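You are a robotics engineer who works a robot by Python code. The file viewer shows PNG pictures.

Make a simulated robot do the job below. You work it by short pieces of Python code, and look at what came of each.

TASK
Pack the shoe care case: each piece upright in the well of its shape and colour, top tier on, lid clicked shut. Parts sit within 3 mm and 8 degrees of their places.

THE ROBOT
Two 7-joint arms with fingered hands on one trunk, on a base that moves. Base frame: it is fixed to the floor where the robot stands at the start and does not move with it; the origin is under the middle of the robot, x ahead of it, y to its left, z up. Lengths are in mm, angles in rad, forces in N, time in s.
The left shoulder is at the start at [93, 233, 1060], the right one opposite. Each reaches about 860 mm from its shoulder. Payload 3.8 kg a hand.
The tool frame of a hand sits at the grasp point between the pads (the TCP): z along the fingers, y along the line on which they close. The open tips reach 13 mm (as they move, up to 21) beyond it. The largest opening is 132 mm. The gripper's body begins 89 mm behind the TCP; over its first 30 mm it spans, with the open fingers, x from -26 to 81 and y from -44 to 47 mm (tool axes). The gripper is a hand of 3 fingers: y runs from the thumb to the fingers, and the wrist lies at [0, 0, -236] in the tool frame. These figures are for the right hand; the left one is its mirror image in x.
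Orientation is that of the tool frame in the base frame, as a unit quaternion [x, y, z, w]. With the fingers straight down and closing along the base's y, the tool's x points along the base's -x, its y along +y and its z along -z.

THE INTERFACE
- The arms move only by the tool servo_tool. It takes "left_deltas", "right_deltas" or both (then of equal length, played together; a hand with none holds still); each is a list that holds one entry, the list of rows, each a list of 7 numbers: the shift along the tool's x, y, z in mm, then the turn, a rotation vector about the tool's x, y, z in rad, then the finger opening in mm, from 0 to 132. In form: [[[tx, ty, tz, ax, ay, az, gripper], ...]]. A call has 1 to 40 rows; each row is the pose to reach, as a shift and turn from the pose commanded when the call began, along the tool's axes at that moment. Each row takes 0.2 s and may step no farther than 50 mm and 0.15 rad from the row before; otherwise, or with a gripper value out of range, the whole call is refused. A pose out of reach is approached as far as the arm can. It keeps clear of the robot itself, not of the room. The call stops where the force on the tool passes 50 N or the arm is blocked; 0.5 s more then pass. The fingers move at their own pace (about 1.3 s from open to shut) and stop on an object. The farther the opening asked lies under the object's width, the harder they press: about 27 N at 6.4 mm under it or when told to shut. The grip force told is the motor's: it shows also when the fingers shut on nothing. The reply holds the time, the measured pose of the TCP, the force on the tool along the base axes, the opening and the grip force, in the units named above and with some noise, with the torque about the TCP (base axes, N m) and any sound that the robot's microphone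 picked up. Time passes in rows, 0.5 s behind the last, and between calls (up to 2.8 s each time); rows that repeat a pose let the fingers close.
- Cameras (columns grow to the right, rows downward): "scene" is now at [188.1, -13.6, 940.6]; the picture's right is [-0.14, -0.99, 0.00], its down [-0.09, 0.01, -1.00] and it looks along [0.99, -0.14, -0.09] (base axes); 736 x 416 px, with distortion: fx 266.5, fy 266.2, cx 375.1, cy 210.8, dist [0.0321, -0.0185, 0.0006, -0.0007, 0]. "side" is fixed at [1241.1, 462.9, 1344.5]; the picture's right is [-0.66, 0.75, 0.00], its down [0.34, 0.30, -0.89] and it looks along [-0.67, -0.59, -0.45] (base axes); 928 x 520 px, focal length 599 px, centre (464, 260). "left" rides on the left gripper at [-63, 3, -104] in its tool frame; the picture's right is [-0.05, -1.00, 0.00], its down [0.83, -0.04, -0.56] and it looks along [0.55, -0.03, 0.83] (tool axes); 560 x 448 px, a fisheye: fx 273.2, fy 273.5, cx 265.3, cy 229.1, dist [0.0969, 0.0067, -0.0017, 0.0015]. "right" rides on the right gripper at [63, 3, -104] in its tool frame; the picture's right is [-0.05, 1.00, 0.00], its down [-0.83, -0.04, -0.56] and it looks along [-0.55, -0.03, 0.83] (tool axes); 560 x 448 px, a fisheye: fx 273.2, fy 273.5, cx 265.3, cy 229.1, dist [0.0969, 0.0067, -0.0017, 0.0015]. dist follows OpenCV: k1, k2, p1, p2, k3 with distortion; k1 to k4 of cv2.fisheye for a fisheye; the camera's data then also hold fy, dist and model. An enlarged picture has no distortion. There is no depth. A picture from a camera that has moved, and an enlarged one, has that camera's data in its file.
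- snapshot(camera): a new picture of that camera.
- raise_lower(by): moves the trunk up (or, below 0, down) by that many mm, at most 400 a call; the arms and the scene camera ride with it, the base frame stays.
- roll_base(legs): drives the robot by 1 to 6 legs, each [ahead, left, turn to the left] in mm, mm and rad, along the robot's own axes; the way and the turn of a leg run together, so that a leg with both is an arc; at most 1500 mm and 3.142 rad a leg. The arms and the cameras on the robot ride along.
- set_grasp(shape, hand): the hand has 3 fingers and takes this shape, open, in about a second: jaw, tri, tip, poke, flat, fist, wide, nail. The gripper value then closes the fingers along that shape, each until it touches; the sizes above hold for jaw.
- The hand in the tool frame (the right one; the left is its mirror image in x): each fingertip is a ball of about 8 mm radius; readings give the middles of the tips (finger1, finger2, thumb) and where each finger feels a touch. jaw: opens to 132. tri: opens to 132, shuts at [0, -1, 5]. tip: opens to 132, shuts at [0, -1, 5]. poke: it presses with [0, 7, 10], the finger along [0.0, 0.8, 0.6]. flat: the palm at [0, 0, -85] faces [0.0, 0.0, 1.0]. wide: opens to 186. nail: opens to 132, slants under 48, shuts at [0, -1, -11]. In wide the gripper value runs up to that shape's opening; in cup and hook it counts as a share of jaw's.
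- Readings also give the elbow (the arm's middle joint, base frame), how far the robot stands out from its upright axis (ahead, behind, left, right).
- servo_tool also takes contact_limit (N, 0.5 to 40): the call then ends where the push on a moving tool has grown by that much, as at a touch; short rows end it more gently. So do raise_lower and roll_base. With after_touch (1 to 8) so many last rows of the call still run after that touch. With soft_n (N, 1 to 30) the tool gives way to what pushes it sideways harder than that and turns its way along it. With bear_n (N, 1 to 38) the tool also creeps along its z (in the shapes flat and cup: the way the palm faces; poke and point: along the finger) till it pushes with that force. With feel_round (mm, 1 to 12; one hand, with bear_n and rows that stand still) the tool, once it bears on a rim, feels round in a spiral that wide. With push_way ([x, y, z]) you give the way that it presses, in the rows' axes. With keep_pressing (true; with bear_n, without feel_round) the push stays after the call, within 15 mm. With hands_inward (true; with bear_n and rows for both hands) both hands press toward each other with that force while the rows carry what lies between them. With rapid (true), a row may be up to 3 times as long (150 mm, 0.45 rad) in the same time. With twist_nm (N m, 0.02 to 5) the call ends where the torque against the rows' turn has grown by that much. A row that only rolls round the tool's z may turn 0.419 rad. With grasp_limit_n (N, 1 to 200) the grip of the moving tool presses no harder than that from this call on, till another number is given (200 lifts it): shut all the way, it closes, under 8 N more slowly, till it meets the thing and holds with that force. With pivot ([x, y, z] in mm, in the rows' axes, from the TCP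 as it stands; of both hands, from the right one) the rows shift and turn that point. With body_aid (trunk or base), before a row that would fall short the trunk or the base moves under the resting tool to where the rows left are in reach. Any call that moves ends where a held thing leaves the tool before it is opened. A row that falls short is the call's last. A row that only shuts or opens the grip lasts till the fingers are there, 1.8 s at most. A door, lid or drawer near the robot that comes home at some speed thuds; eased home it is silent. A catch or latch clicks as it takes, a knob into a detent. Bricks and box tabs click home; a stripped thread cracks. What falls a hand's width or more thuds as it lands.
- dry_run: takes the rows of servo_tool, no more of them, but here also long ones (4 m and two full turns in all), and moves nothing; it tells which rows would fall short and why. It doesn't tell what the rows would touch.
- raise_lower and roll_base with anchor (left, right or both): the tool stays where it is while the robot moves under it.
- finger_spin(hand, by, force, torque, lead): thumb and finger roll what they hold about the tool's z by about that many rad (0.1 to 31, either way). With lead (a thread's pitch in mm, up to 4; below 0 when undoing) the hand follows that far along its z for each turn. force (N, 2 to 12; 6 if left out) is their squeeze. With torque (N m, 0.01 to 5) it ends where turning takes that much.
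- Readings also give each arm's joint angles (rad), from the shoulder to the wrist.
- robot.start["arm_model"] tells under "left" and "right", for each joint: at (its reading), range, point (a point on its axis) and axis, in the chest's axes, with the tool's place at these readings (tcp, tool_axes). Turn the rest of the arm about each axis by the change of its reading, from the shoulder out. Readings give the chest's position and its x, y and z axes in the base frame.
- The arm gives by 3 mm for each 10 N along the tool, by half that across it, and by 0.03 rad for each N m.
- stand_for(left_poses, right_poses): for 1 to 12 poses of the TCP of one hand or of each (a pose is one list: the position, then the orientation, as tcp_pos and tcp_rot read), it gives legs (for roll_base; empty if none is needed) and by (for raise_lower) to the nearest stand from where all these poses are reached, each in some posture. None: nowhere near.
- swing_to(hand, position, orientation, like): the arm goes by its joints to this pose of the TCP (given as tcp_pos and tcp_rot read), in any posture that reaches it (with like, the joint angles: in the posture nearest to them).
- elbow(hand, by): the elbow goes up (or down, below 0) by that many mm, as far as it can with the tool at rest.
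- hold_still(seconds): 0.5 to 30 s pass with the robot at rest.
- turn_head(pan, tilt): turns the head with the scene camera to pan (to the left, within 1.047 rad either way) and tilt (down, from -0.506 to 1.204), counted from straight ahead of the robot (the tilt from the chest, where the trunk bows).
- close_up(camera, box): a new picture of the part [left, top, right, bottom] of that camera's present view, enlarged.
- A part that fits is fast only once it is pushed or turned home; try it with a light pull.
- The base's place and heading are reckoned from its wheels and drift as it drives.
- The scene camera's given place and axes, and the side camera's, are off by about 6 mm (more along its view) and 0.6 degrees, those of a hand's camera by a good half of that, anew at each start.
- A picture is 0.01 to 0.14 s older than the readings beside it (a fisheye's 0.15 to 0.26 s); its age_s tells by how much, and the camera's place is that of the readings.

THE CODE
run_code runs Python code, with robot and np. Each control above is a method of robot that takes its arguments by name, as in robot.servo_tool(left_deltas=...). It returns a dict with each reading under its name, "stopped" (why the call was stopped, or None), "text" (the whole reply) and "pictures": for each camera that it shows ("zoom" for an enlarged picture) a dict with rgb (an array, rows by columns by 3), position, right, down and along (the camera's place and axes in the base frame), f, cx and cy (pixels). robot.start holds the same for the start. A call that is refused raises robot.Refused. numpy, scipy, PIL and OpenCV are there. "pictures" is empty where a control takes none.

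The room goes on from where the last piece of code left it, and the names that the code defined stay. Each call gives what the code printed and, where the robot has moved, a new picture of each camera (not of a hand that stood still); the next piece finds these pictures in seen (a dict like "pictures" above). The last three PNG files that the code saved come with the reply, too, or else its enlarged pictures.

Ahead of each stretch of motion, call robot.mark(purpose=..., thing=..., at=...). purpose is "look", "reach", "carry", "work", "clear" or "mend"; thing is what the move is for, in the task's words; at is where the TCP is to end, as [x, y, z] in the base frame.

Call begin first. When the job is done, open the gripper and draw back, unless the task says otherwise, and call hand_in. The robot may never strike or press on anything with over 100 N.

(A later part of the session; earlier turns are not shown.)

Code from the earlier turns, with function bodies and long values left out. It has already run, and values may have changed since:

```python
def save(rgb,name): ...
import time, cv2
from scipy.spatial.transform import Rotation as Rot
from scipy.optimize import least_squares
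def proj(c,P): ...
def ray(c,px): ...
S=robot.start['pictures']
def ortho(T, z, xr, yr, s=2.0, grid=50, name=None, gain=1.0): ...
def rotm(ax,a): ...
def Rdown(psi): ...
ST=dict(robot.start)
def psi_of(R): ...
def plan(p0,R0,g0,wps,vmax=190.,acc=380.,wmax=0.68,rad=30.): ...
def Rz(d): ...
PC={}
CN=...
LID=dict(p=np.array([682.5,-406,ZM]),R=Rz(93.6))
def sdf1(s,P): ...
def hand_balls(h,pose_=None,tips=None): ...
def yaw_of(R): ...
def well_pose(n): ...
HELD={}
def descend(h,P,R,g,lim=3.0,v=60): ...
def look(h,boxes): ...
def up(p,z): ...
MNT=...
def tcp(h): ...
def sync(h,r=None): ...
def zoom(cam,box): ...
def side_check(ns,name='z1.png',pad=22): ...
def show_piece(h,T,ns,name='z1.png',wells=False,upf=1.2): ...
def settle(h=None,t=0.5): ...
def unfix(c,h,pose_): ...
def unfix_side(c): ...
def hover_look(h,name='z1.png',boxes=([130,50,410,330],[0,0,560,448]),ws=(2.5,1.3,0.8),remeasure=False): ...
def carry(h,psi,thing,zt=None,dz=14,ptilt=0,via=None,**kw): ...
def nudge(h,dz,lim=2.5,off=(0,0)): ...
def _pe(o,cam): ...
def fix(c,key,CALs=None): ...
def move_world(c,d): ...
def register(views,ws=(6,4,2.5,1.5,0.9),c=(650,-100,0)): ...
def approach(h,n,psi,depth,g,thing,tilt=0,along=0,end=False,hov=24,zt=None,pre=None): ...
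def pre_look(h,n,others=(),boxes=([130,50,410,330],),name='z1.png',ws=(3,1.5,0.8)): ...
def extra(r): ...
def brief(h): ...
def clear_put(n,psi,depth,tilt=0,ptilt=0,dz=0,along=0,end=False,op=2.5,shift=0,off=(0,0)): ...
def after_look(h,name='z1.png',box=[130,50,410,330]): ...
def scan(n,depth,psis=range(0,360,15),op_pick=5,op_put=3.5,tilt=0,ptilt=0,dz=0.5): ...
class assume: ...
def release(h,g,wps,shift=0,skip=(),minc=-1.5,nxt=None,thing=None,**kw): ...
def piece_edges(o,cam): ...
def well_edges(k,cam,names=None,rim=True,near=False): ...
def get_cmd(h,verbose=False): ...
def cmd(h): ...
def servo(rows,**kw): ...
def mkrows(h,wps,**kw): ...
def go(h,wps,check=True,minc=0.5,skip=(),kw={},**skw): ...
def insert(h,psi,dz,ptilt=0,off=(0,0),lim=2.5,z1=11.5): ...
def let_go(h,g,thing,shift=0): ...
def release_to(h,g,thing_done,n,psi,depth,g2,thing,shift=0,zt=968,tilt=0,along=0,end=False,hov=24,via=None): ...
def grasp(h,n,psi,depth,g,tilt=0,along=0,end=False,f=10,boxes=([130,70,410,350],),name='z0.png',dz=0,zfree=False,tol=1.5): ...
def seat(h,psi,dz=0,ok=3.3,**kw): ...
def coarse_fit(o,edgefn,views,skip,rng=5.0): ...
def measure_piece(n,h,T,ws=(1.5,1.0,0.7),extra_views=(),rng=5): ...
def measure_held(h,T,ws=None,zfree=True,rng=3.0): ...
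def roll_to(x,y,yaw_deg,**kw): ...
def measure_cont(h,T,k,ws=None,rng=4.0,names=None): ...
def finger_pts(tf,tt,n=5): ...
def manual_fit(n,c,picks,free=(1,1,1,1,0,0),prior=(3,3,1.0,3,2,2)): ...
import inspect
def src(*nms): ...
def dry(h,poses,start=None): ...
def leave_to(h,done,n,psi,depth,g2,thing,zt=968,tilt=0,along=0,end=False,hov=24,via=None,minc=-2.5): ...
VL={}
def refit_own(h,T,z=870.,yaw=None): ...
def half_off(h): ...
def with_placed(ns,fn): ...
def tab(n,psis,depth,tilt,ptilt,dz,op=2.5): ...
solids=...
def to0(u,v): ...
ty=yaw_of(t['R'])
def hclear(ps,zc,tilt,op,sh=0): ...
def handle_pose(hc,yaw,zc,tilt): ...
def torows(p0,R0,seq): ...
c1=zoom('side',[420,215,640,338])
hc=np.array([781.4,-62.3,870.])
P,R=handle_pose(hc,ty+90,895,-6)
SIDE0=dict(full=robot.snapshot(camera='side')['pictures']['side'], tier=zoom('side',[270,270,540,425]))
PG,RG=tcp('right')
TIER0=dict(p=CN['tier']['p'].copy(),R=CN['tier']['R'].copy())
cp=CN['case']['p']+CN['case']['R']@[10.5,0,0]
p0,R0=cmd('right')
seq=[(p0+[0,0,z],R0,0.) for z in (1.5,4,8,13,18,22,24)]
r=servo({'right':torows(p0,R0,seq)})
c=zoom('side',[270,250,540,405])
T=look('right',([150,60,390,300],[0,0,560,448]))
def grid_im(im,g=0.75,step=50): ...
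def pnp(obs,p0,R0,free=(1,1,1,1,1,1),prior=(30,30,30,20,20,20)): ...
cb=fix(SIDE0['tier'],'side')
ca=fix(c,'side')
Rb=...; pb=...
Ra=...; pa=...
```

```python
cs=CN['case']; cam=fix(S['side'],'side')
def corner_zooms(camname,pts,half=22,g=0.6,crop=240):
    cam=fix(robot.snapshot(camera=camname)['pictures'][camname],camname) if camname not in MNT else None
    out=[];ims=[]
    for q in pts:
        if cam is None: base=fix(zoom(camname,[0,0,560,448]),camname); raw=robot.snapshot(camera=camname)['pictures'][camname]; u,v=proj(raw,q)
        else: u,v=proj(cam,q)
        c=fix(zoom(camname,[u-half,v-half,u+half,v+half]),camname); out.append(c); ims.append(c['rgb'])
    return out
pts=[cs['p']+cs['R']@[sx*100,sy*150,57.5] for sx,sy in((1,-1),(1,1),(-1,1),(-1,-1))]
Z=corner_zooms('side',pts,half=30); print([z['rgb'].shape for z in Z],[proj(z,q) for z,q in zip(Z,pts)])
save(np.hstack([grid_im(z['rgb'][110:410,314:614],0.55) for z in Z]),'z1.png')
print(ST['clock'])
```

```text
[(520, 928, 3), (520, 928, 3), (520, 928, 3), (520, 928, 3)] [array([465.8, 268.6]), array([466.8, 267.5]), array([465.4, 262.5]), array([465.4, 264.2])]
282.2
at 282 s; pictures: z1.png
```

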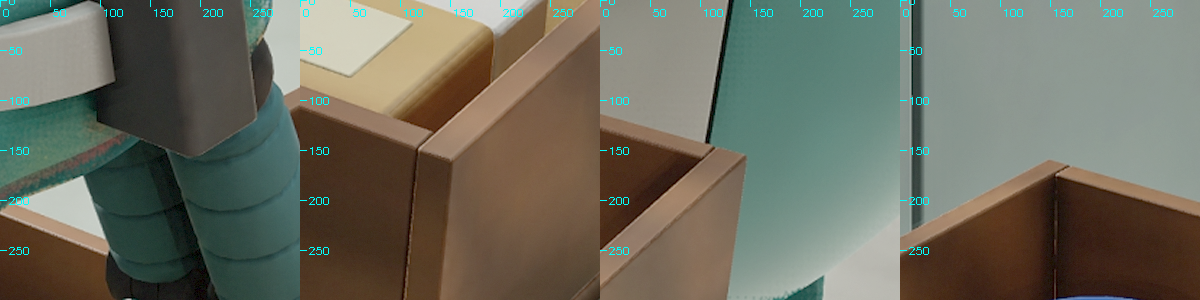

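```python
CASE_SIDE=[(Z[1],(466,270),(100,150,57.5)),(Z[2],(460,267),(-100,150,57.5)),(Z[3],(462,269),(-100,-150,57.5)),(fix(c1,'side'),(899,335),(-100,150,0))]
pc,Rc=pnp(CASE_SIDE,cs['p'],cs['R'],prior=(30,30,30,0.3,0.3,20))
p,Rt=tcp('right'); dR=Rot.from_rotvec([0,np.radians(0.8),0]).as_matrix()@Rc@Ra.T
Rgoal=dR@Rt; Pgoal=pc+[0,0,57.5+14]+dR@(p-pa); print(Pgoal,psi_of(Rgoal),np.degrees(np.arccos(-Rgoal[2,2])))
p0,R0=cmd('right'); Rl=Rz(yaw_of(Ra)-yaw_of(Rc))@Rgoal
wps=[(p0+[2,0,32],Rot.from_rotvec(Rot.from_matrix(Rl@R0.T).as_rotvec()*0.6).as_matrix()@R0,0.),(up(p0,984),Rl,None),(up(Pgoal,984),Rgoal,None),(Pgoal,None,None)]
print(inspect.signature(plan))
seq=plan(p0,R0,0.,wps,vmax=110,acc=120); print(len(seq))
# clearance of the tier's box against the case and lid
Hp,HR=Rt.T@(pa+[2.7,2.5,2.5]-p),Rt.T@Ra
B=np.array([[sx*100,y,z] for sx in(-1,1) for y in np.linspace(-150,150,13) for z in(0,20,41.5)]+[[x,sy*150,z] for sy in(-1,1) for x in np.linspace(-100,100,9) for z in(0,20,41.5)],float)
So=[s for s in solids(('tier',)+tuple(CN['tier']['wells'])) ]
for i,(pp,RR,_) in enumerate(seq):
    W=pp+(Hp+B@HR.T)@RR.T; d=min((float(sdf1(s,W).min()),s[4]) for s in So); print(i,pp.round(0),'%.1f'%d[0],d[1],end=' | ')
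rows=torows(p0,R0,seq); print(robot.dry_run(right_deltas=[rows])['text'])
save(np.zeros((8,8,3),np.uint8),'a.png')
```

```text
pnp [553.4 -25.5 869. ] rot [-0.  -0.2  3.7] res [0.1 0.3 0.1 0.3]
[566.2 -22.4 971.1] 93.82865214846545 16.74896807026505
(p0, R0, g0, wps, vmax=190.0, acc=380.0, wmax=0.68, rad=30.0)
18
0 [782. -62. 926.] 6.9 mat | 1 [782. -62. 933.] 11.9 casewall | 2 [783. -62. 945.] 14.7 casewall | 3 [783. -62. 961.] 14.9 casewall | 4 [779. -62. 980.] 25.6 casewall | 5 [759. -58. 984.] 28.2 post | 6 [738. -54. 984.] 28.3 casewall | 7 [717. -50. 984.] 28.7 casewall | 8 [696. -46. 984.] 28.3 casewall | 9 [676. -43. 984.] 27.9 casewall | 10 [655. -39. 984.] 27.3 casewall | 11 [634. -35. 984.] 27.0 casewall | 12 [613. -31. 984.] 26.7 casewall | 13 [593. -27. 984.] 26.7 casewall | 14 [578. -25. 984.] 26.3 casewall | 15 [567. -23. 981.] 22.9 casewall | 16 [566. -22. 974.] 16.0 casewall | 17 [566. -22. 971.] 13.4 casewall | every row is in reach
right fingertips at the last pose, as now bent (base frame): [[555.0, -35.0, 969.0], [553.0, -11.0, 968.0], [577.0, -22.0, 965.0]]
at 282 s; pictures: scene, side, a.png
```

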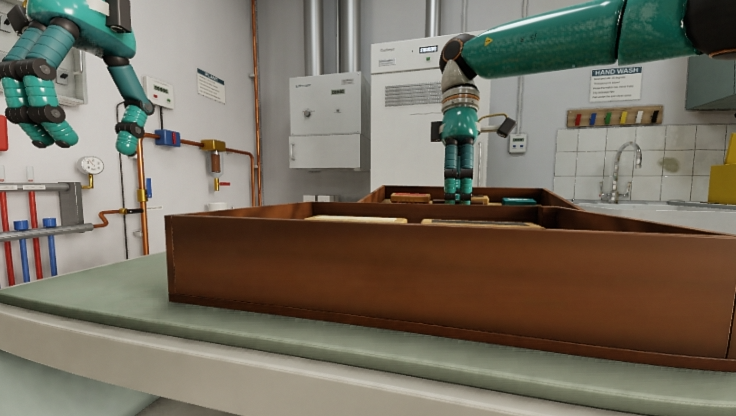

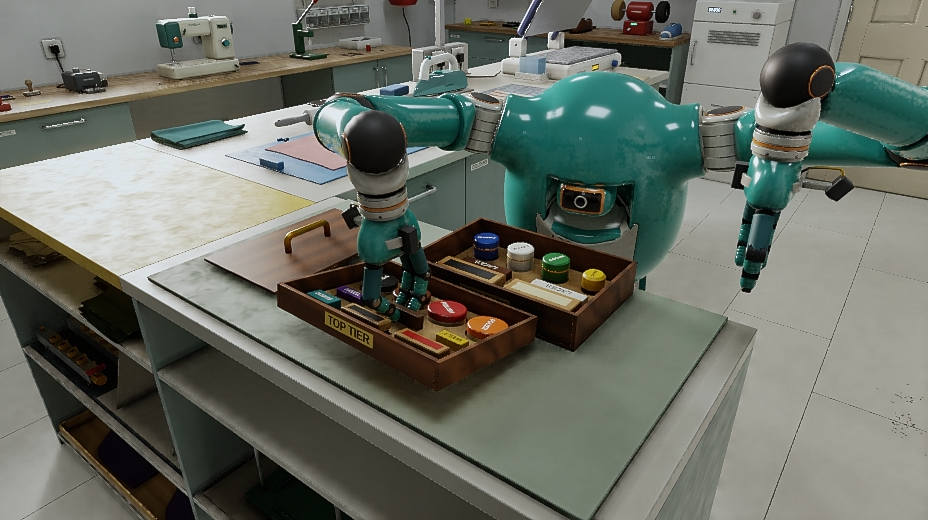

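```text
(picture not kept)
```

```python
wps[-1]=(Pgoal+[0,0,3],None,None); seq=plan(p0,R0,0.,wps,vmax=110,acc=120); rows=torows(p0,R0,seq)
r=servo({'right':rows}); print(ST['right_fingertips'],ST.get('right_touch'),ST['right_wrist_torque'],ST['right_contact_force'])
cS=zoom('side',[390,170,660,325]); save(grid_im(cS['rgb'],0.7),'z0.png')
cC=zoom('scene',[130,100,736,400]); save(grid_im(cC['rgb'],0.7),'z1.png')
cL=zoom('left',[150,265,365,448]); save(grid_im(cL['rgb'],0.7),'z2.png')
```

```text
right t=286.2 [565.9 -22.9 975.4] psi 93.58 tilt 16.53 F [0.0, 0.5, -7.8] w 8.0 gf 26.9 q [2.4, 1.1, -1.4, 1.7, -0.9, 1.6, 1.6] 
   e [-0.3, -0.5, 1.3]   | right_touch: [[12.0, 6.5, 4.1], [-11.6, 5.7, 3.2], [-0.1, -7.4, 5.4]]
[[12.1, 11.1, 6.5], [-12.0, 10.4, 5.3], [0.4, -11.8, 3.3]] [[12.0, 6.5, 4.1], [-11.6, 5.7, 3.2], [-0.1, -7.4, 5.4]] [0.0, -0.12, 0.0] [0.0, 0.5, -7.8]
at 286 s; pictures: scene, right, side, z0.png, z1.png, z2.png
```

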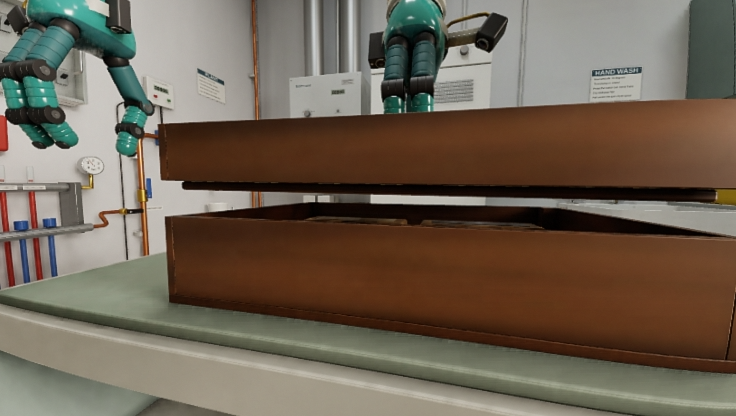

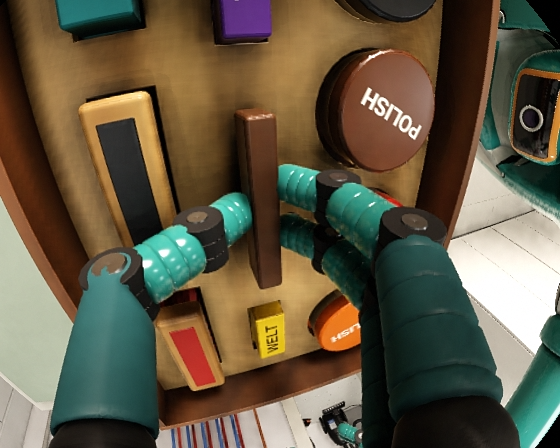

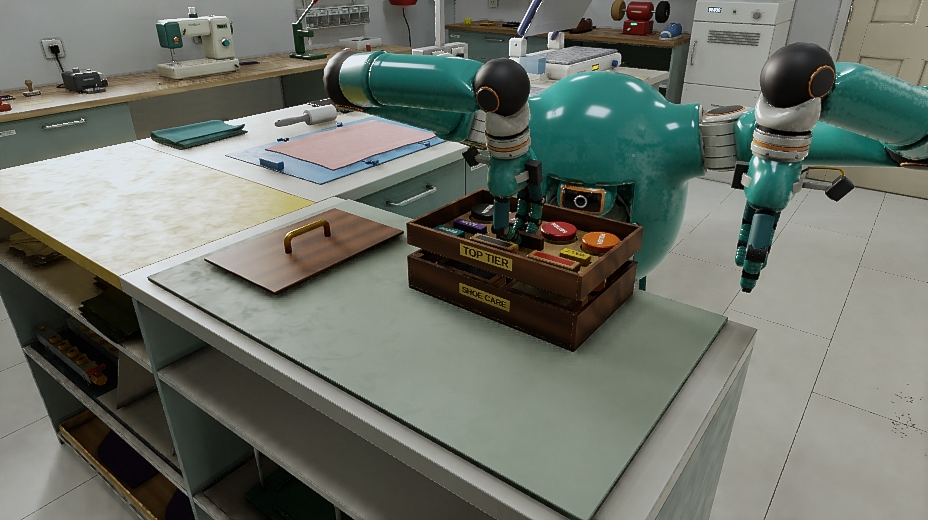

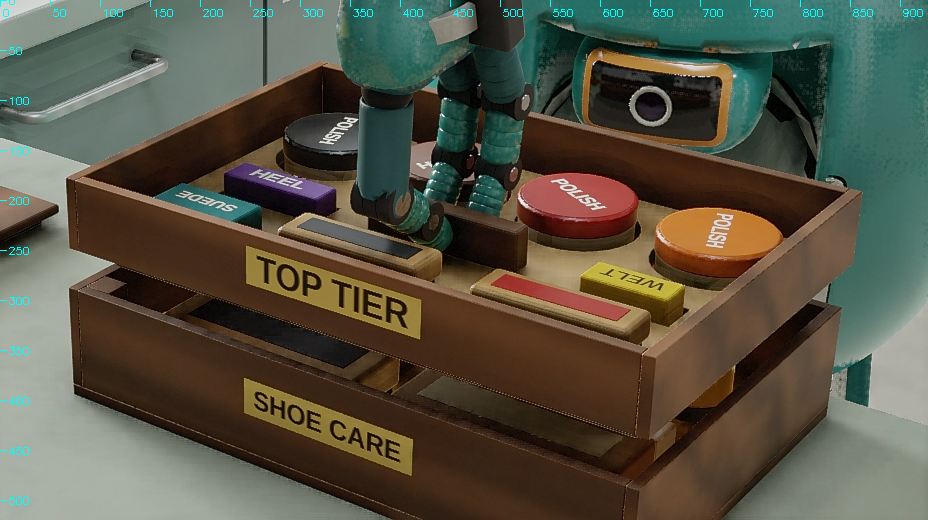

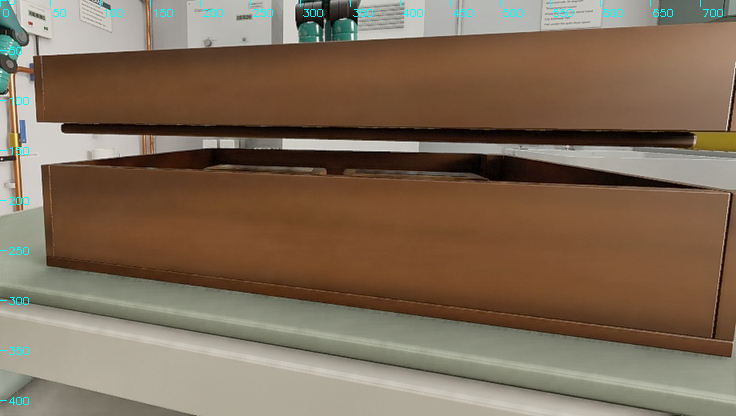

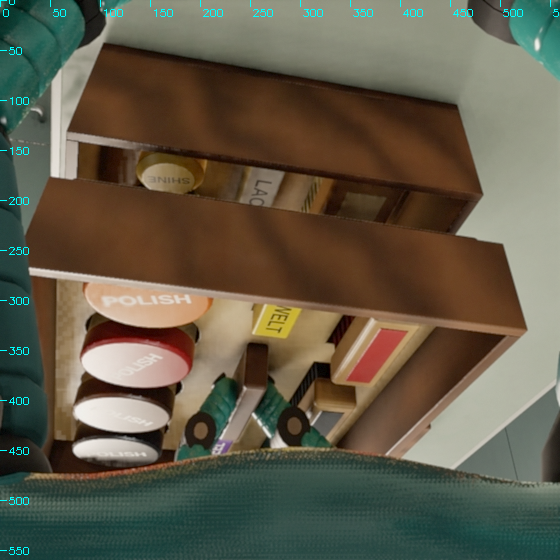

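```python
def cz(camname,q,half):
    raw=robot.snapshot(camera=camname)['pictures'][camname]
    u,v=projd(camname,raw,q); H,W=raw['rgb'].shape[:2]; u=float(np.clip(u,half,W-half)); v=float(np.clip(v,half,H-half))
    return fix(zoom(camname,[u-half,v-half,u+half,v+half]),camname)
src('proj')
ZS=[fix(zoom('side',b),'side') for b in ([385,215,455,305],[545,270,615,360],[600,215,670,305])]
print([z['rgb'].shape for z in ZS])
save(np.hstack([grid_im(z['rgb'][:,264:664],0.55) for z in ZS]),'z0.png')
ZL=[fix(zoom('left',b),'left') for b in ([145,280,235,370],[290,300,380,390])]
save(np.hstack([grid_im(z['rgb'],0.6) for z in ZL]),'z1.png')
ZC=[fix(zoom('scene',b),'scene') for b in ([140,115,230,235],[646,160,736,260])]
save(np.hstack([grid_im(z['rgb'][:,168:568],0.6) for z in ZC]),'z2.png')
```

```text
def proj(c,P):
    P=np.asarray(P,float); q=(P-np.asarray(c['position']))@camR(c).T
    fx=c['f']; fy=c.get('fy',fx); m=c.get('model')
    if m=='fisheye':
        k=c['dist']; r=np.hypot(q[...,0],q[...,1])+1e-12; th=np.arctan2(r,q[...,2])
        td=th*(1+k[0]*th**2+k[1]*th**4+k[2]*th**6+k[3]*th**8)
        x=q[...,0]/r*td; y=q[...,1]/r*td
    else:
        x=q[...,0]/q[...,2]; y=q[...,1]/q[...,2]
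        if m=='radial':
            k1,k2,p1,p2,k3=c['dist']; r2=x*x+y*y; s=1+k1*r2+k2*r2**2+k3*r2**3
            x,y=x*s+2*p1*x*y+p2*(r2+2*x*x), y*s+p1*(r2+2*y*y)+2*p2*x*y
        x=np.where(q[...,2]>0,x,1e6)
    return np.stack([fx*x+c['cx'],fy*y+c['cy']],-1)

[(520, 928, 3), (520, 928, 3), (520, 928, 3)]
at 286 s; pictures: z0.png, z1.png, z2.png
```

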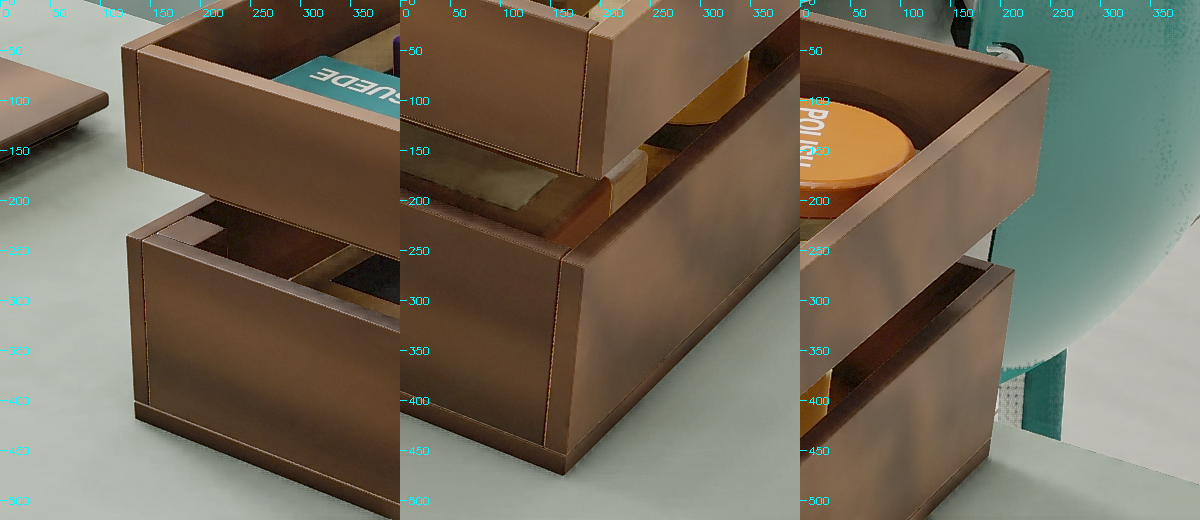

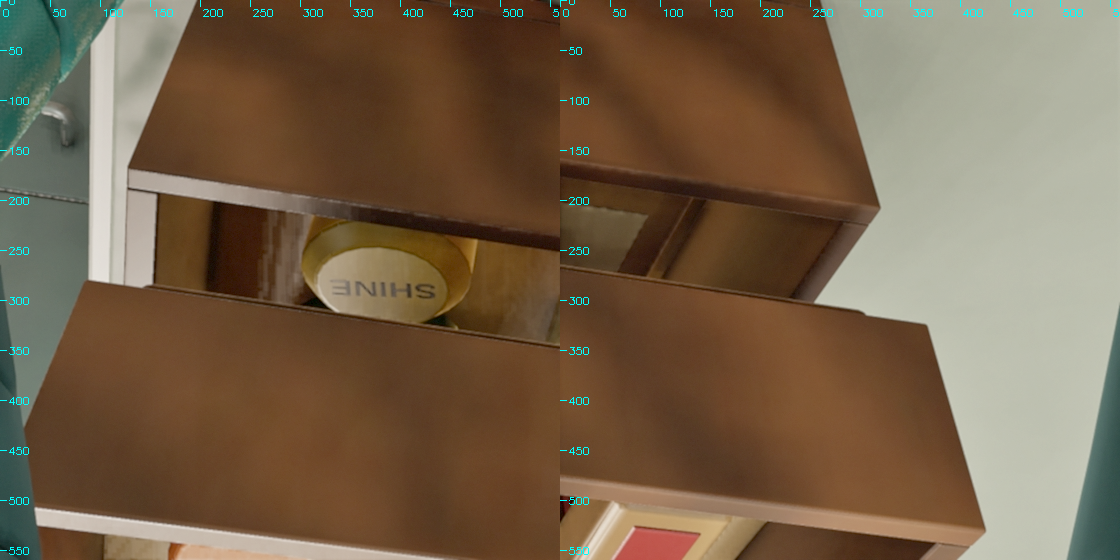

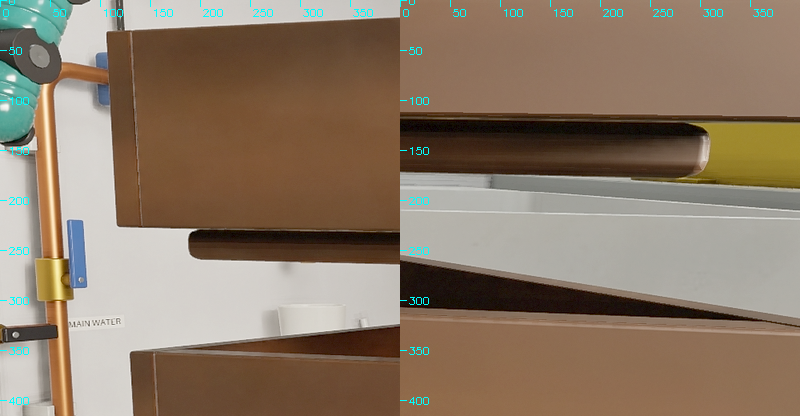

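```python
CREF=dict(p=np.array([554.3,-25.0,870.]),R=Rz(3.6))
def relfit(obs,lines,p0,R0,hc=57.5,ht=35.5,verbose=True):
    """obs: (camkey, cam, px, obj, (x,y,level)); level 't' top, 'b' bottom. obj 'c' case (fixed) or 'm' moving (origin: middle of its wall's underside)"""
    keys=sorted({o[0] for o in obs}); n=len(keys)
    def W(x,obj,q):
        if obj=='c': return CREF['p']+CREF['R']@[q[0],q[1],(hc+x[6]) if q[2]=='t' else 0]
        return p0+x[:3]+Rot.from_rotvec(np.radians(x[3:6])).as_matrix()@R0@[q[0],q[1],(ht+x[7]) if q[2]=='t' else 0]
    def camx(x,k,c,px):
        e=x[8+6*keys.index(k):14+6*keys.index(k)]; return c['position']+e[:3],Rot.from_rotvec(np.radians(e[3:])).as_matrix()@ray(c,np.array(px,float))
    def res(x):
        out=[]
        for k,c,px,obj,q in obs:
            o_,d=camx(x,k,c,px); v=W(x,obj,q)-o_; out+=list((v-d*(v@d))/0.3)
        for k,c,px,obj,q1,q2 in lines:
            o_,d=camx(x,k,c,px); a,b=W(x,obj,q1),W(x,obj,q2); m=np.cross(b-a,d); out.append((a-o_)@m/np.linalg.norm(m)/0.3)
        return np.r_[out,x[6:8]/2.0,x[8:]/np.tile([3,3,3,0.5,0.5,0.5],n)]
    s=least_squares(res,np.zeros(8+6*n)); x=s.x; sd=np.sqrt(np.diag(np.linalg.inv(s.jac.T@s.jac)))
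    p=p0+x[:3]; R=Rot.from_rotvec(np.radians(x[3:6])).as_matrix()@R0; rr=res(x)
    rel=CREF['R'].T@(p-CREF['p'])-[0,0,hc+x[6]]; rv=np.degrees(Rot.from_matrix(CREF['R'].T@R).as_rotvec())
    print('offset',rel.round(2).tolist(),'rot',rv.round(2).tolist(),'sd',sd[:6].round(2).tolist(),'H',round(hc+x[6],2),round(ht+x[7],2))
    if verbose: print('res',(np.linalg.norm(rr[:3*len(obs)].reshape(-1,3),axis=1)*0.3).round(1),(rr[3*len(obs):3*len(obs)+len(lines)]*0.3).round(1)); print({k:x[8+6*i:14+6*i].round(1).tolist() for i,k in enumerate(keys)})
    return p,R,rel,rv
FR,FL,NL,NR=(100,-150),(100,150),(-100,150),(-100,-150)
def O(k,c,dx,L): return [(k,c,(u+dx,v),obj,q+(lv,)) for u,v,obj,q,lv in L]
obs=O('s',ZS[0],264,[(121,47,'m',FR,'t'),(127,168,'m',FR,'b'),(126,238,'c',FR,'t'),(135,419,'c',FR,'b')])\
 +O('s',ZS[1],264,[(211,39,'m',FL,'t'),(202,178,'m',FL,'b'),(183,267,'c',FL,'t'),(166,476,'c',FL,'b')])\
 +O('s',ZS[2],264,[(250,70,'m',NL,'t'),(235,193,'m',NL,'b'),(215,269,'c',NL,'t'),(189,456,'c',NL,'b')])\
 +O('l',ZL[0],0,[(128,169,'c',NL,'t'),(85,279,'m',NL,'b')])+O('l',ZL[1],0,[(320,209,'c',FL,'t'),(367,325,'m',FL,'b'),(426,531,'m',FL,'t')])\
 +O('c',ZC[0],168,[(107,31,'m',NL,'t'),(117,226,'m',NL,'b'),(130,352,'c',NL,'t')])
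cCf=fix(cC,'scene')
obs+=O('c',cCf,0,[(47,266,'c',NL,'b'),(730,192,'c',(-100,-144),'t')])+O('s',fix(cS,'side'),0,[(322,62,'m',NR,'t')])
lines=[('c',ZC[1],(168+200,116),'m',NL+('b',),NR+('b',))]
pm,Rm,rel,rv=relfit(obs,lines,CREF['p']+[0,0,80],CREF['R'])
print(tcp('right')[0],cmd('right')[0])
# plug size from the scene picture
for c_,px in ((ZC[0],(168+188,245)),(ZC[1],(168+310,150))):
    d=ray(c_,np.array(px,float)); o_=Rm.T@(c_['position']-pm); d=Rm.T@d
    print([ (o_+d*((xx-o_[0])/d[0])).round(1).tolist() for xx in (-100,-93,-90)])
save(np.zeros((8,8,3),np.uint8),'a.png')
```

```text
offset [0.7, 2.57, 22.81] rot [0.67, -0.31, -0.24] sd [0.26, 0.23, 0.27, 0.06, 0.09, 0.08] H 57.44 35.43
res [0.2 0.3 0.2 0.2 0.3 0.6 0.4 0.4 0.5 0.2 0.2 0.2 0.2 0.1 0.3 0.1 0.1 0.2 0.2 0.2 0.2 0.1 0.6] [0.1]
{'c': [-2.4, 1.2, 1.2, -0.1, 0.2, -0.2], 'l': [-0.4, 0.6, 0.3, -0.1, -0.0, -0.0], 's': [2.5, 0.3, 1.8, -0.1, -0.1, -0.1]}
[565.9 -22.9 975.4] [566.1 -22.3 974.3]
[[-100.0, 131.0, -3.9], [-93.0, 139.2, -4.0], [-90.0, 142.7, -4.0]]
[[-100.0, -135.2, -4.3], [-93.0, -140.6, -4.3], [-90.0, -143.0, -4.3]]
at 286 s; pictures: scene, side, a.png
```

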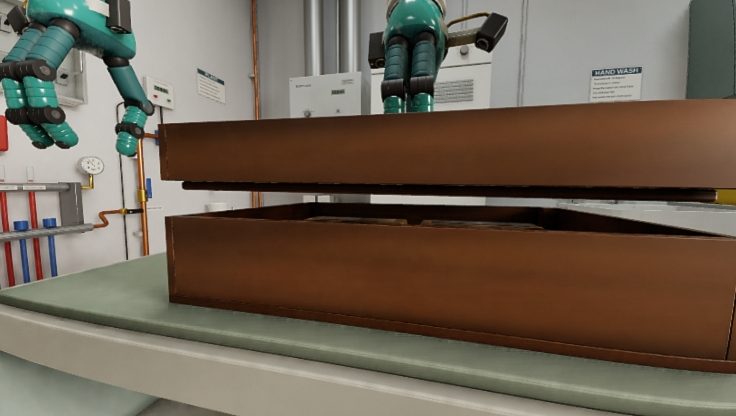

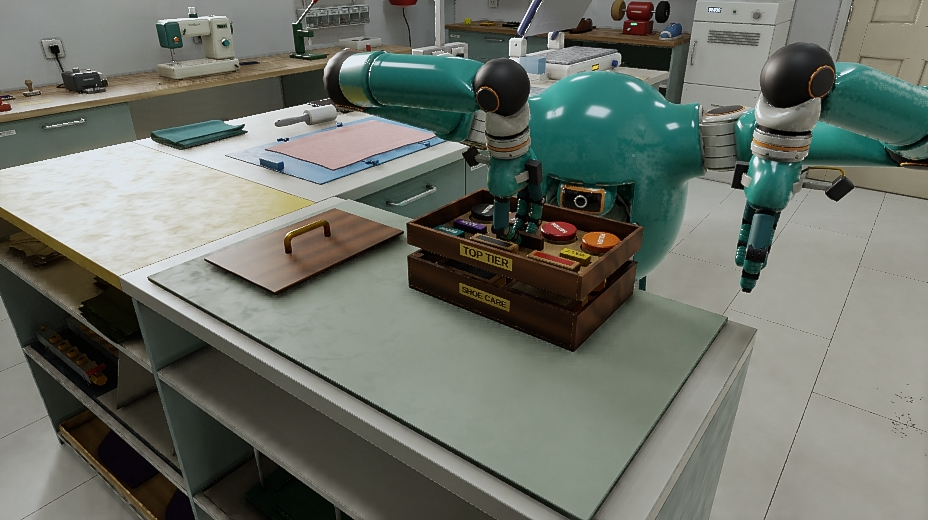

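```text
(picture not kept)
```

```python
p,Rt=tcp('right'); HT=dict(p=Rt.T@(pm-p),R=Rt.T@Rm)
def tier_tcp(hh,H=HT,hc=57.44,off=(0,0)):
    R=CREF['R']@H['R'].T; return CREF['p']+CREF['R']@[off[0],off[1],0]+[0,0,hc+hh]-R@H['p'],R
def tier_now(H=HT,hc=57.44):
    p,R=tcp('right'); pp=p+R@H['p']; rel=CREF['R'].T@(pp-CREF['p'])-[0,0,hc]; rv=np.degrees(Rot.from_matrix(CREF['R'].T@R@H['R']).as_rotvec()); print('by hand pose: offset',rel.round(2).tolist(),'rot',rv.round(2).tolist()); return rel,rv
p0,R0=cmd('right'); dRc=R0@Rt.T; print('cmd-meas',p0-p,np.degrees(Rot.from_matrix(dRc).as_rotvec()))
hr=Rot.from_rotvec(Rot.from_matrix(dRc).as_rotvec()*0.5).as_matrix(); ho=0.5*(p0-p); ho[2]=0
seq=[(tier_tcp(hh)[0]+ho,hr@tier_tcp(hh)[1],0.) for hh in (18,14,11,8,5.5,3,1,-1,-2.5)]
robot.mark(purpose="carry",thing="top tier",at=tier_tcp(0)[0].tolist())
r=servo({'right':torows(p0,R0,seq)},contact_limit=5.0); print(r['stopped'],ST['right_wrist_torque'],ST['right_contact_force']); tier_now()
ZS=[fix(zoom('side',b),'side') for b in ([385,215,455,305],[545,270,615,360],[600,215,670,305])]
save(np.hstack([grid_im(z['rgb'][:,264:664],0.55) for z in ZS]),'z0.png')
cC=zoom('scene',[130,100,736,400]); save(grid_im(cC['rgb'],0.7),'z1.png')
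```

```text
cmd-meas [ 0.2  0.6 -1.1] [0.1 0.3 0.2]
right t=288.8 [565.8 -24.5 952.2] psi 93.66 tilt 17.00 F [-0.2, 0.9, -5.4] w 8.1 gf 26.9 q [2.3, 1.1, -1.4, 1.8, -0.9, 1.6, 1.6] STOP: stopped in row 9 (right hand): the force on the tool changed by as much as was asked; the 
   | right_touch: [[11.8, 6.1, 5.0], [-10.3, 5.9, 3.7], [0.0, -7.3, 4.8]]
stopped in row 9 (right hand): the force on the tool changed by as much as was asked; the commanded pose now lies on the row's line, as far along as the tool got [0.03, -0.11, 0.0] [-0.2, 0.9, -5.4]
by hand pose: offset [0.31, 0.7, -0.32] rot [0.15, 0.11, -0.01]
at 289 s; pictures: scene, right, side, z0.png, z1.png
```

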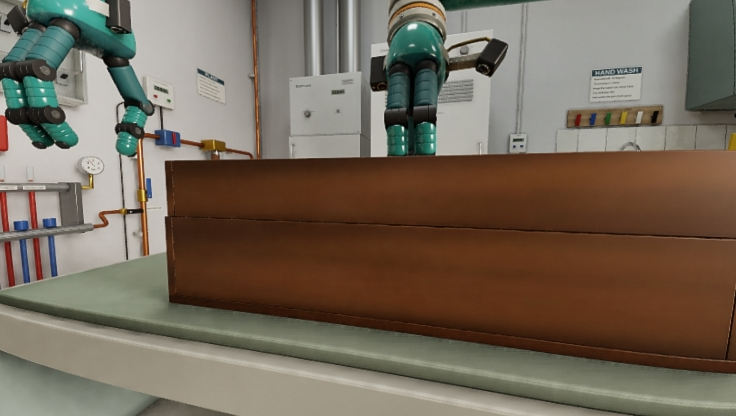

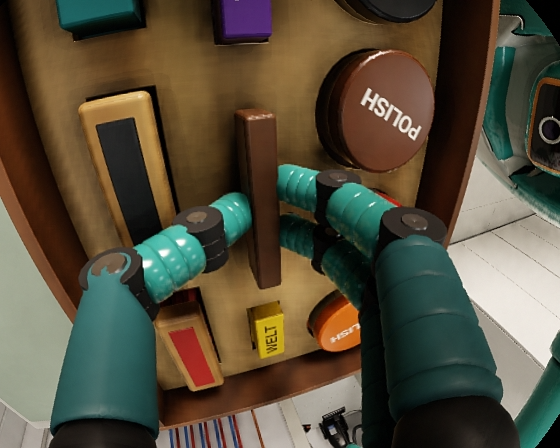

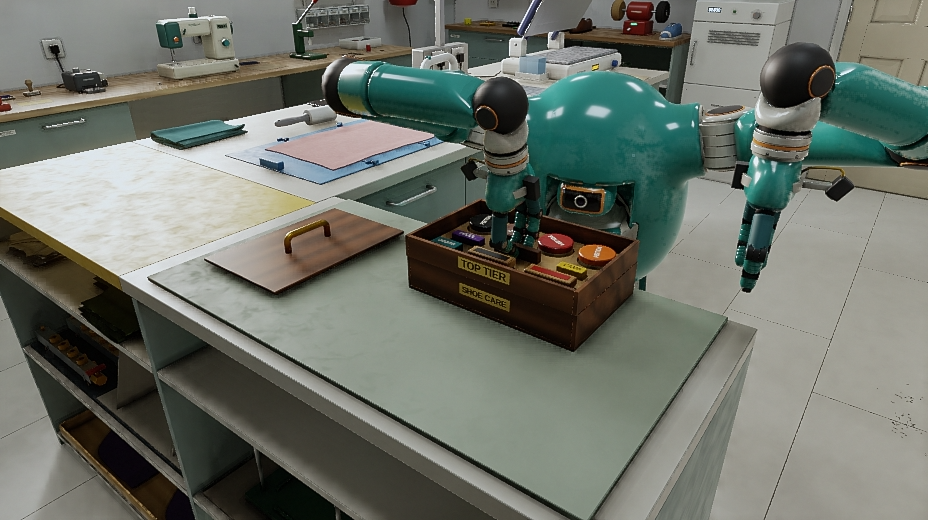

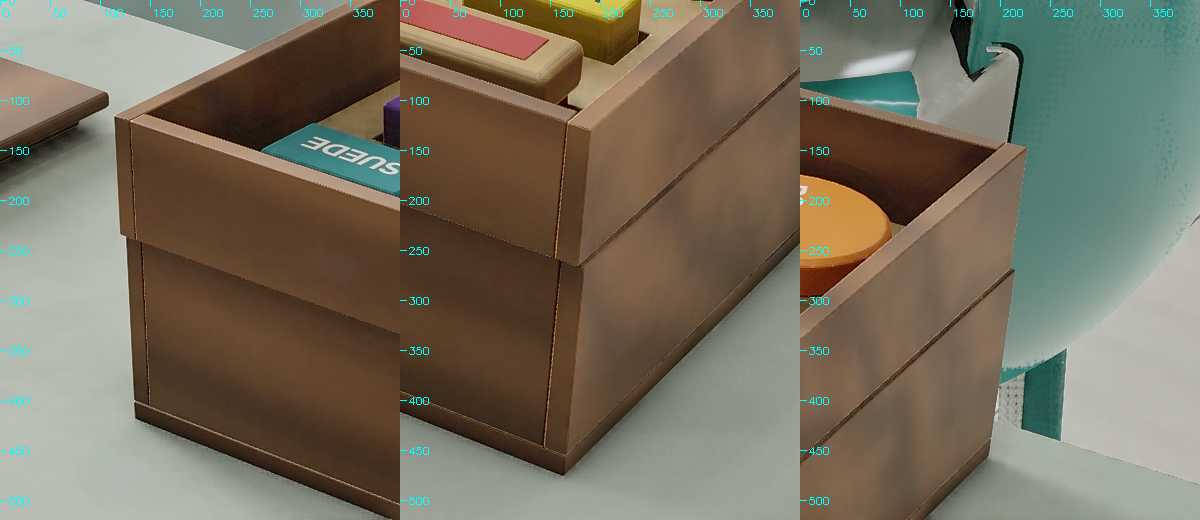

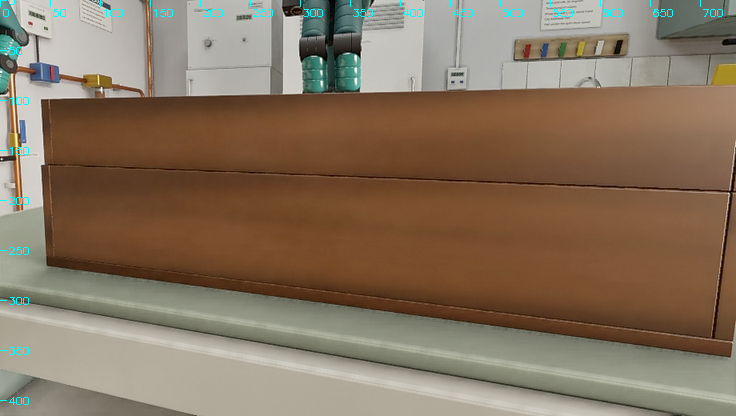

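```python
p0,R0=cmd('right'); seq=[(p0+[-0.5,0,-1.2],R0,0.),(p0+[-0.8,0,-2.4],R0,0.)]
r=servo({'right':torows(p0,R0,seq)},contact_limit=9.0); print(r['text']); tier_now()
t=CN['tier']; t['R']=CREF['R'].copy(); t['p']=CREF['p']+[0.6,-0.5,57.44-6]
CN['case']['p']=CREF['p'].copy(); CN['case']['R']=CREF['R'].copy()
for m in t['wells']: PC[m]['p'],PC[m]['R']=well_pose(m)
p,R=tcp('right'); print('tcp in tier',t['R'].T@(p-t['p']))
for g in (12,16,18,20):
    for sh in (0,1.5):
        F,lab=finger_pts(g/2+7.6,g/2+9); W=p+sh*R[:,1]+F[:,:3]@R.T; res={}
        for s in solids():
            d=sdf1(s,W)-F[:,3]
            for side in 'ft':
                m=np.array([l[0]==side for l in lab]); key=side+('Z' if 'insert' in s[4] else 'H' if s[4]=='handle' else ''); v=d[m].min()
                if key not in res or v<res[key][0]: res[key]=(round(float(v),1),s[4])
        print(g,sh,res)
save(zoom('side',[470,210,560,262])['rgb'],'z1.png')
```

```text
right t=289.4 [565.5 -24.5 952. ] psi 93.66 tilt 16.84 F [1.9, 0.5, -1.1] w 8.2 gf 27.2 q [2.3, 1.1, -1.4, 1.8, -0.9, 1.6, 1.6] 
   e [0.9, 0.6, 2.8]   | right_touch: [[12.8, 5.5, 4.5], [-10.5, 4.6, 3.4], [-0.1, -7.3, 5.4]]
clock: 289.4
left_tcp_pos: [499.3, 290.9, 993.8]
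left_tcp_rot: [0.793, -0.609, 0.002, 0.0]
left_contact_force: [0.1, -0.1, 0.8]
left_wrist_torque: [-0.02, 0.0, -0.02]
left_width: 50.9
left_finger_force: 0.1
left_shape: jaw
left_fingertips: [[-12.2, 33.1, 5.1], [12.7, 33.1, 4.9], [0.0, -34.5, 4.4]]
left_joint angles: [2.108, 1.293, -1.086, 1.723, -1.286, 1.866, 0.791]
left_elbow: [240.9, 406.7, 1134.1]
right_tcp_pos: [565.5, -24.5, 952.0]
right_tcp_rot: [0.723, -0.675, -0.088, 0.117]
right_contact_force: [1.9, 0.5, -1.1]
right_wrist_torque: [0.05, -0.17, -0.01]
right_width: 8.2
right_finger_force: 27.2
right_shape: jaw
right_fingertips: [[11.9, 10.7, 5.0], [-12.0, 10.1, 5.0], [-0.1, -12.7, 2.9]]
right_touch: [[12.8, 5.5, 4.5], [-10.5, 4.6, 3.4], [-0.1, -7.3, 5.4]]
right_joint angles: [2.313, 1.061, -1.442, 1.768, -0.937, 1.606, 1.595]
right_elbow: [634.1, -312.6, 1166.4]
right joints allow a turn about the tool's z of: [1.92, -4.712]
trunk travel left (down, up): [-348.0, 134.0]
robot x, y, heading: [143.2, -132.6, 0.45]
stands out: [580.0, 280.0, 514.0, 438.0]
chest position: [181.0, -113.7, 1046.6]
chest axes: [[0.7861, 0.3786, -0.4886], [-0.4338, 0.901, 0.0001], [0.4402, 0.2119, 0.8725]]
head pan, tilt: [-0.14, 0.087]
stops so far: 1
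by hand pose: offset [0.08, 0.72, -0.55] rot [0.14, -0.05, -0.0]
tcp in tier [10.6  0.3 30.6]
12 0 {'f': (13.4, 'red'), 't': (-0.4, 'bdaub'), 'fZ': (9.0, 'tierinsert'), 'tZ': (1.2, 'tierinsert'), 'fH': (0.7, 'handle'), 'tH': (-0.4, 'handle')}
12 1.5 {'f': (12.6, 'red'), 't': (1.0, 'bdaub'), 'fZ': (9.5, 'tierinsert'), 'tZ': (1.6, 'tierinsert'), 'fH': (2.1, 'handle'), 'tH': (-1.9, 'handle')}
16 0 {'f': (12.3, 'red'), 't': (-1.8, 'bdaub'), 'fZ': (9.6, 'tierinsert'), 'tZ': (0.6, 'tierinsert'), 'fH': (2.6, 'handle'), 'tH': (1.5, 'handle')}
16 1.5 {'f': (11.3, 'red'), 't': (-0.4, 'bdaub'), 'fZ': (10.0, 'tierinsert'), 'tZ': (1.0, 'tierinsert'), 'fH': (4.0, 'handle'), 'tH': (0.0, 'handle')}
18 0 {'f': (11.6, 'red'), 't': (-2.5, 'bdaub'), 'fZ': (9.9, 'tierinsert'), 'tZ': (0.3, 'tierinsert'), 'fH': (3.6, 'handle'), 'tH': (2.4, 'handle')}
18 1.5 {'f': (10.7, 'red'), 't': (-1.2, 'bdaub'), 'fZ': (10.3, 'tierinsert'), 'tZ': (0.7, 'tierinsert'), 'fH': (5.0, 'handle'), 'tH': (1.0, 'handle')}
20 0 {'f': (11.0, 'red'), 't': (-3.1, 'bdaub'), 'fZ': (10.2, 'tierinsert'), 'tZ': (0.0, 'tierinsert'), 'fH': (4.5, 'handle'), 'tH': (3.4, 'handle')}
20 1.5 {'f': (10.0, 'red'), 't': (-1.9, 'bdaub'), 'fZ': (10.6, 'tierinsert'), 'tZ': (0.4, 'tierinsert'), 'fH': (6.0, 'handle'), 'tH': (2.0, 'handle')}
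at 289 s; pictures: scene, side, z1.png
```

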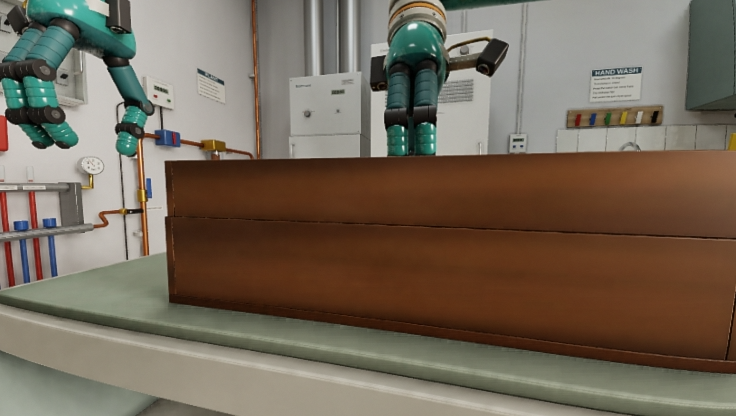

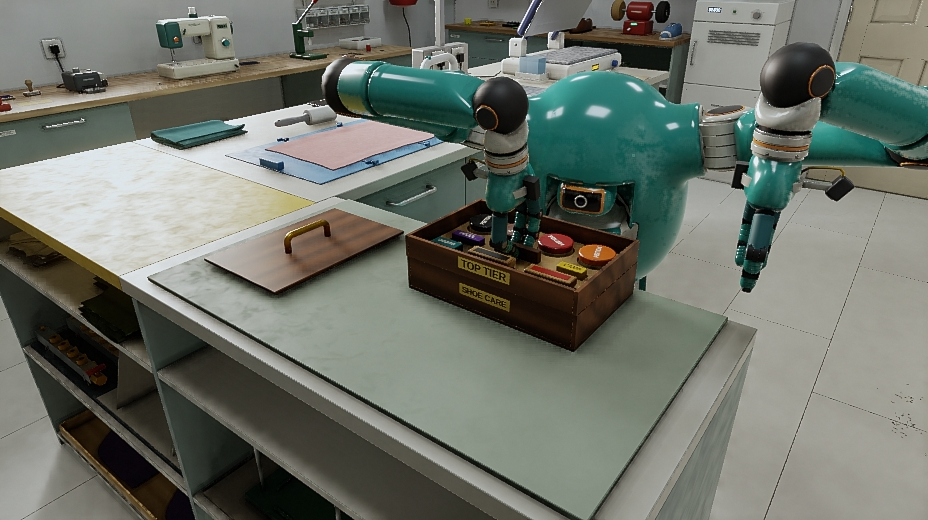

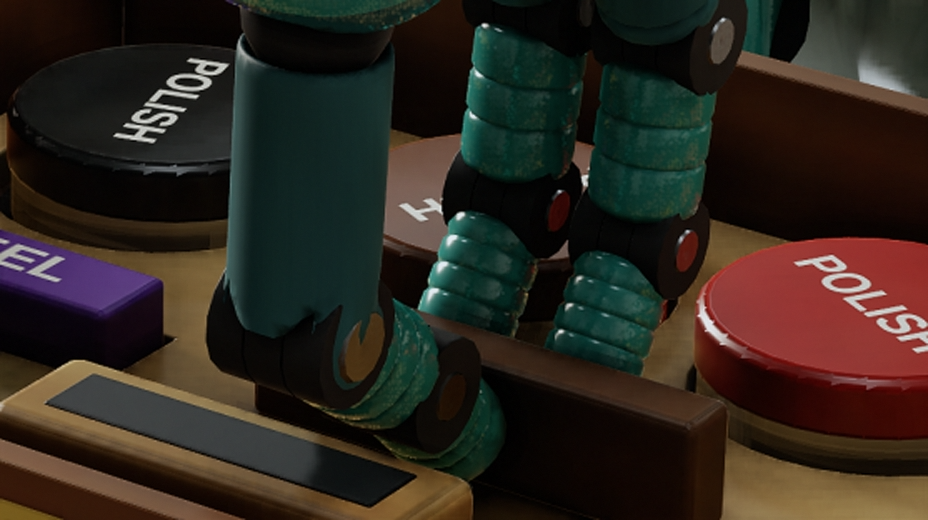

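```python
p,R=tcp('right'); p0,R0=cmd('right'); robot.mark(purpose="clear",thing="top tier",at=(p+[0,0,3]).tolist())
seq=[(p+[0,0,0.3],R0@rotm([1,0,0],np.radians(3)),17.),(p+[0,0,2],R0@rotm([1,0,0],np.radians(7)),17.)]
r=servo({'right':torows(p0,R0,seq)}); print(ST['right_fingertips'])
LID['p']=np.array([681.8,-409.0,870.]); LID['R']=Rz(93.35)
if ST['right_width']>13 and np.linalg.norm(ST['right_contact_force'])<5:
    PL,RL=handle_pose(LID['p'],183.35,908.5,0); robot.mark(purpose="reach",thing="lid's handle",at=PL.tolist())
    p1,R1=cmd('right'); HELD.pop('right',None)
    r=go('right',[(up(p1,1000),Rdown(93.6),None),(up(p1+0.55*(PL-p1),1000),Rdown(150),36),(up(PL,975),RL,None),(up(PL,942),None,None)],minc=-3)
    settle('right'); T=look('right',([130,50,410,330],[0,0,560,448])); VL['l_hover']=(T,hand_balls('right'))
    save(ortho(T,911,(620,745),(-440,-380),s=5,grid=10),'z1.png')
    save(zoom('side',[395,190,655,336])['rgb'],'z2.png')
```

```text
right t=290.4 [565.9 -24.2 952.1] psi 93.90 tilt 10.22 F [0.8, -0.1, 0.8] w 17.2 gf 0.1 q [2.4, 1.1, -1.4, 1.8, -1.0, 1.6, 1.7] 
   e [0.4, 0.3, -1.9][[11.5, 14.8, 5.2], [-11.6, 14.5, 4.9], [-0.5, -17.1, 2.9]]
rows 17 clear {'hand': (3.1, 'handle', 0)}
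right t=294.8 [ 682.8 -408.6  942.7] psi -176.91 tilt 0.23 F [1.2, 0.2, -0.7] w 36.4 gf 0.0 q [2.1, 2.1, -1.5, 2.0, -1.3, 1.7, -0.9] 
   e [1.0, 0.8, 0.7]right t=295.3 [ 682.8 -408.6  942.7] psi -176.91 tilt 0.23 F [1.1, 0.7, 0.5] w 36.4 gf 0.0 q [2.1, 2.1, -1.5, 2.0, -1.3, 1.7, -0.9]
at 295 s; pictures: scene, right, side, z1.png, z2.png
```

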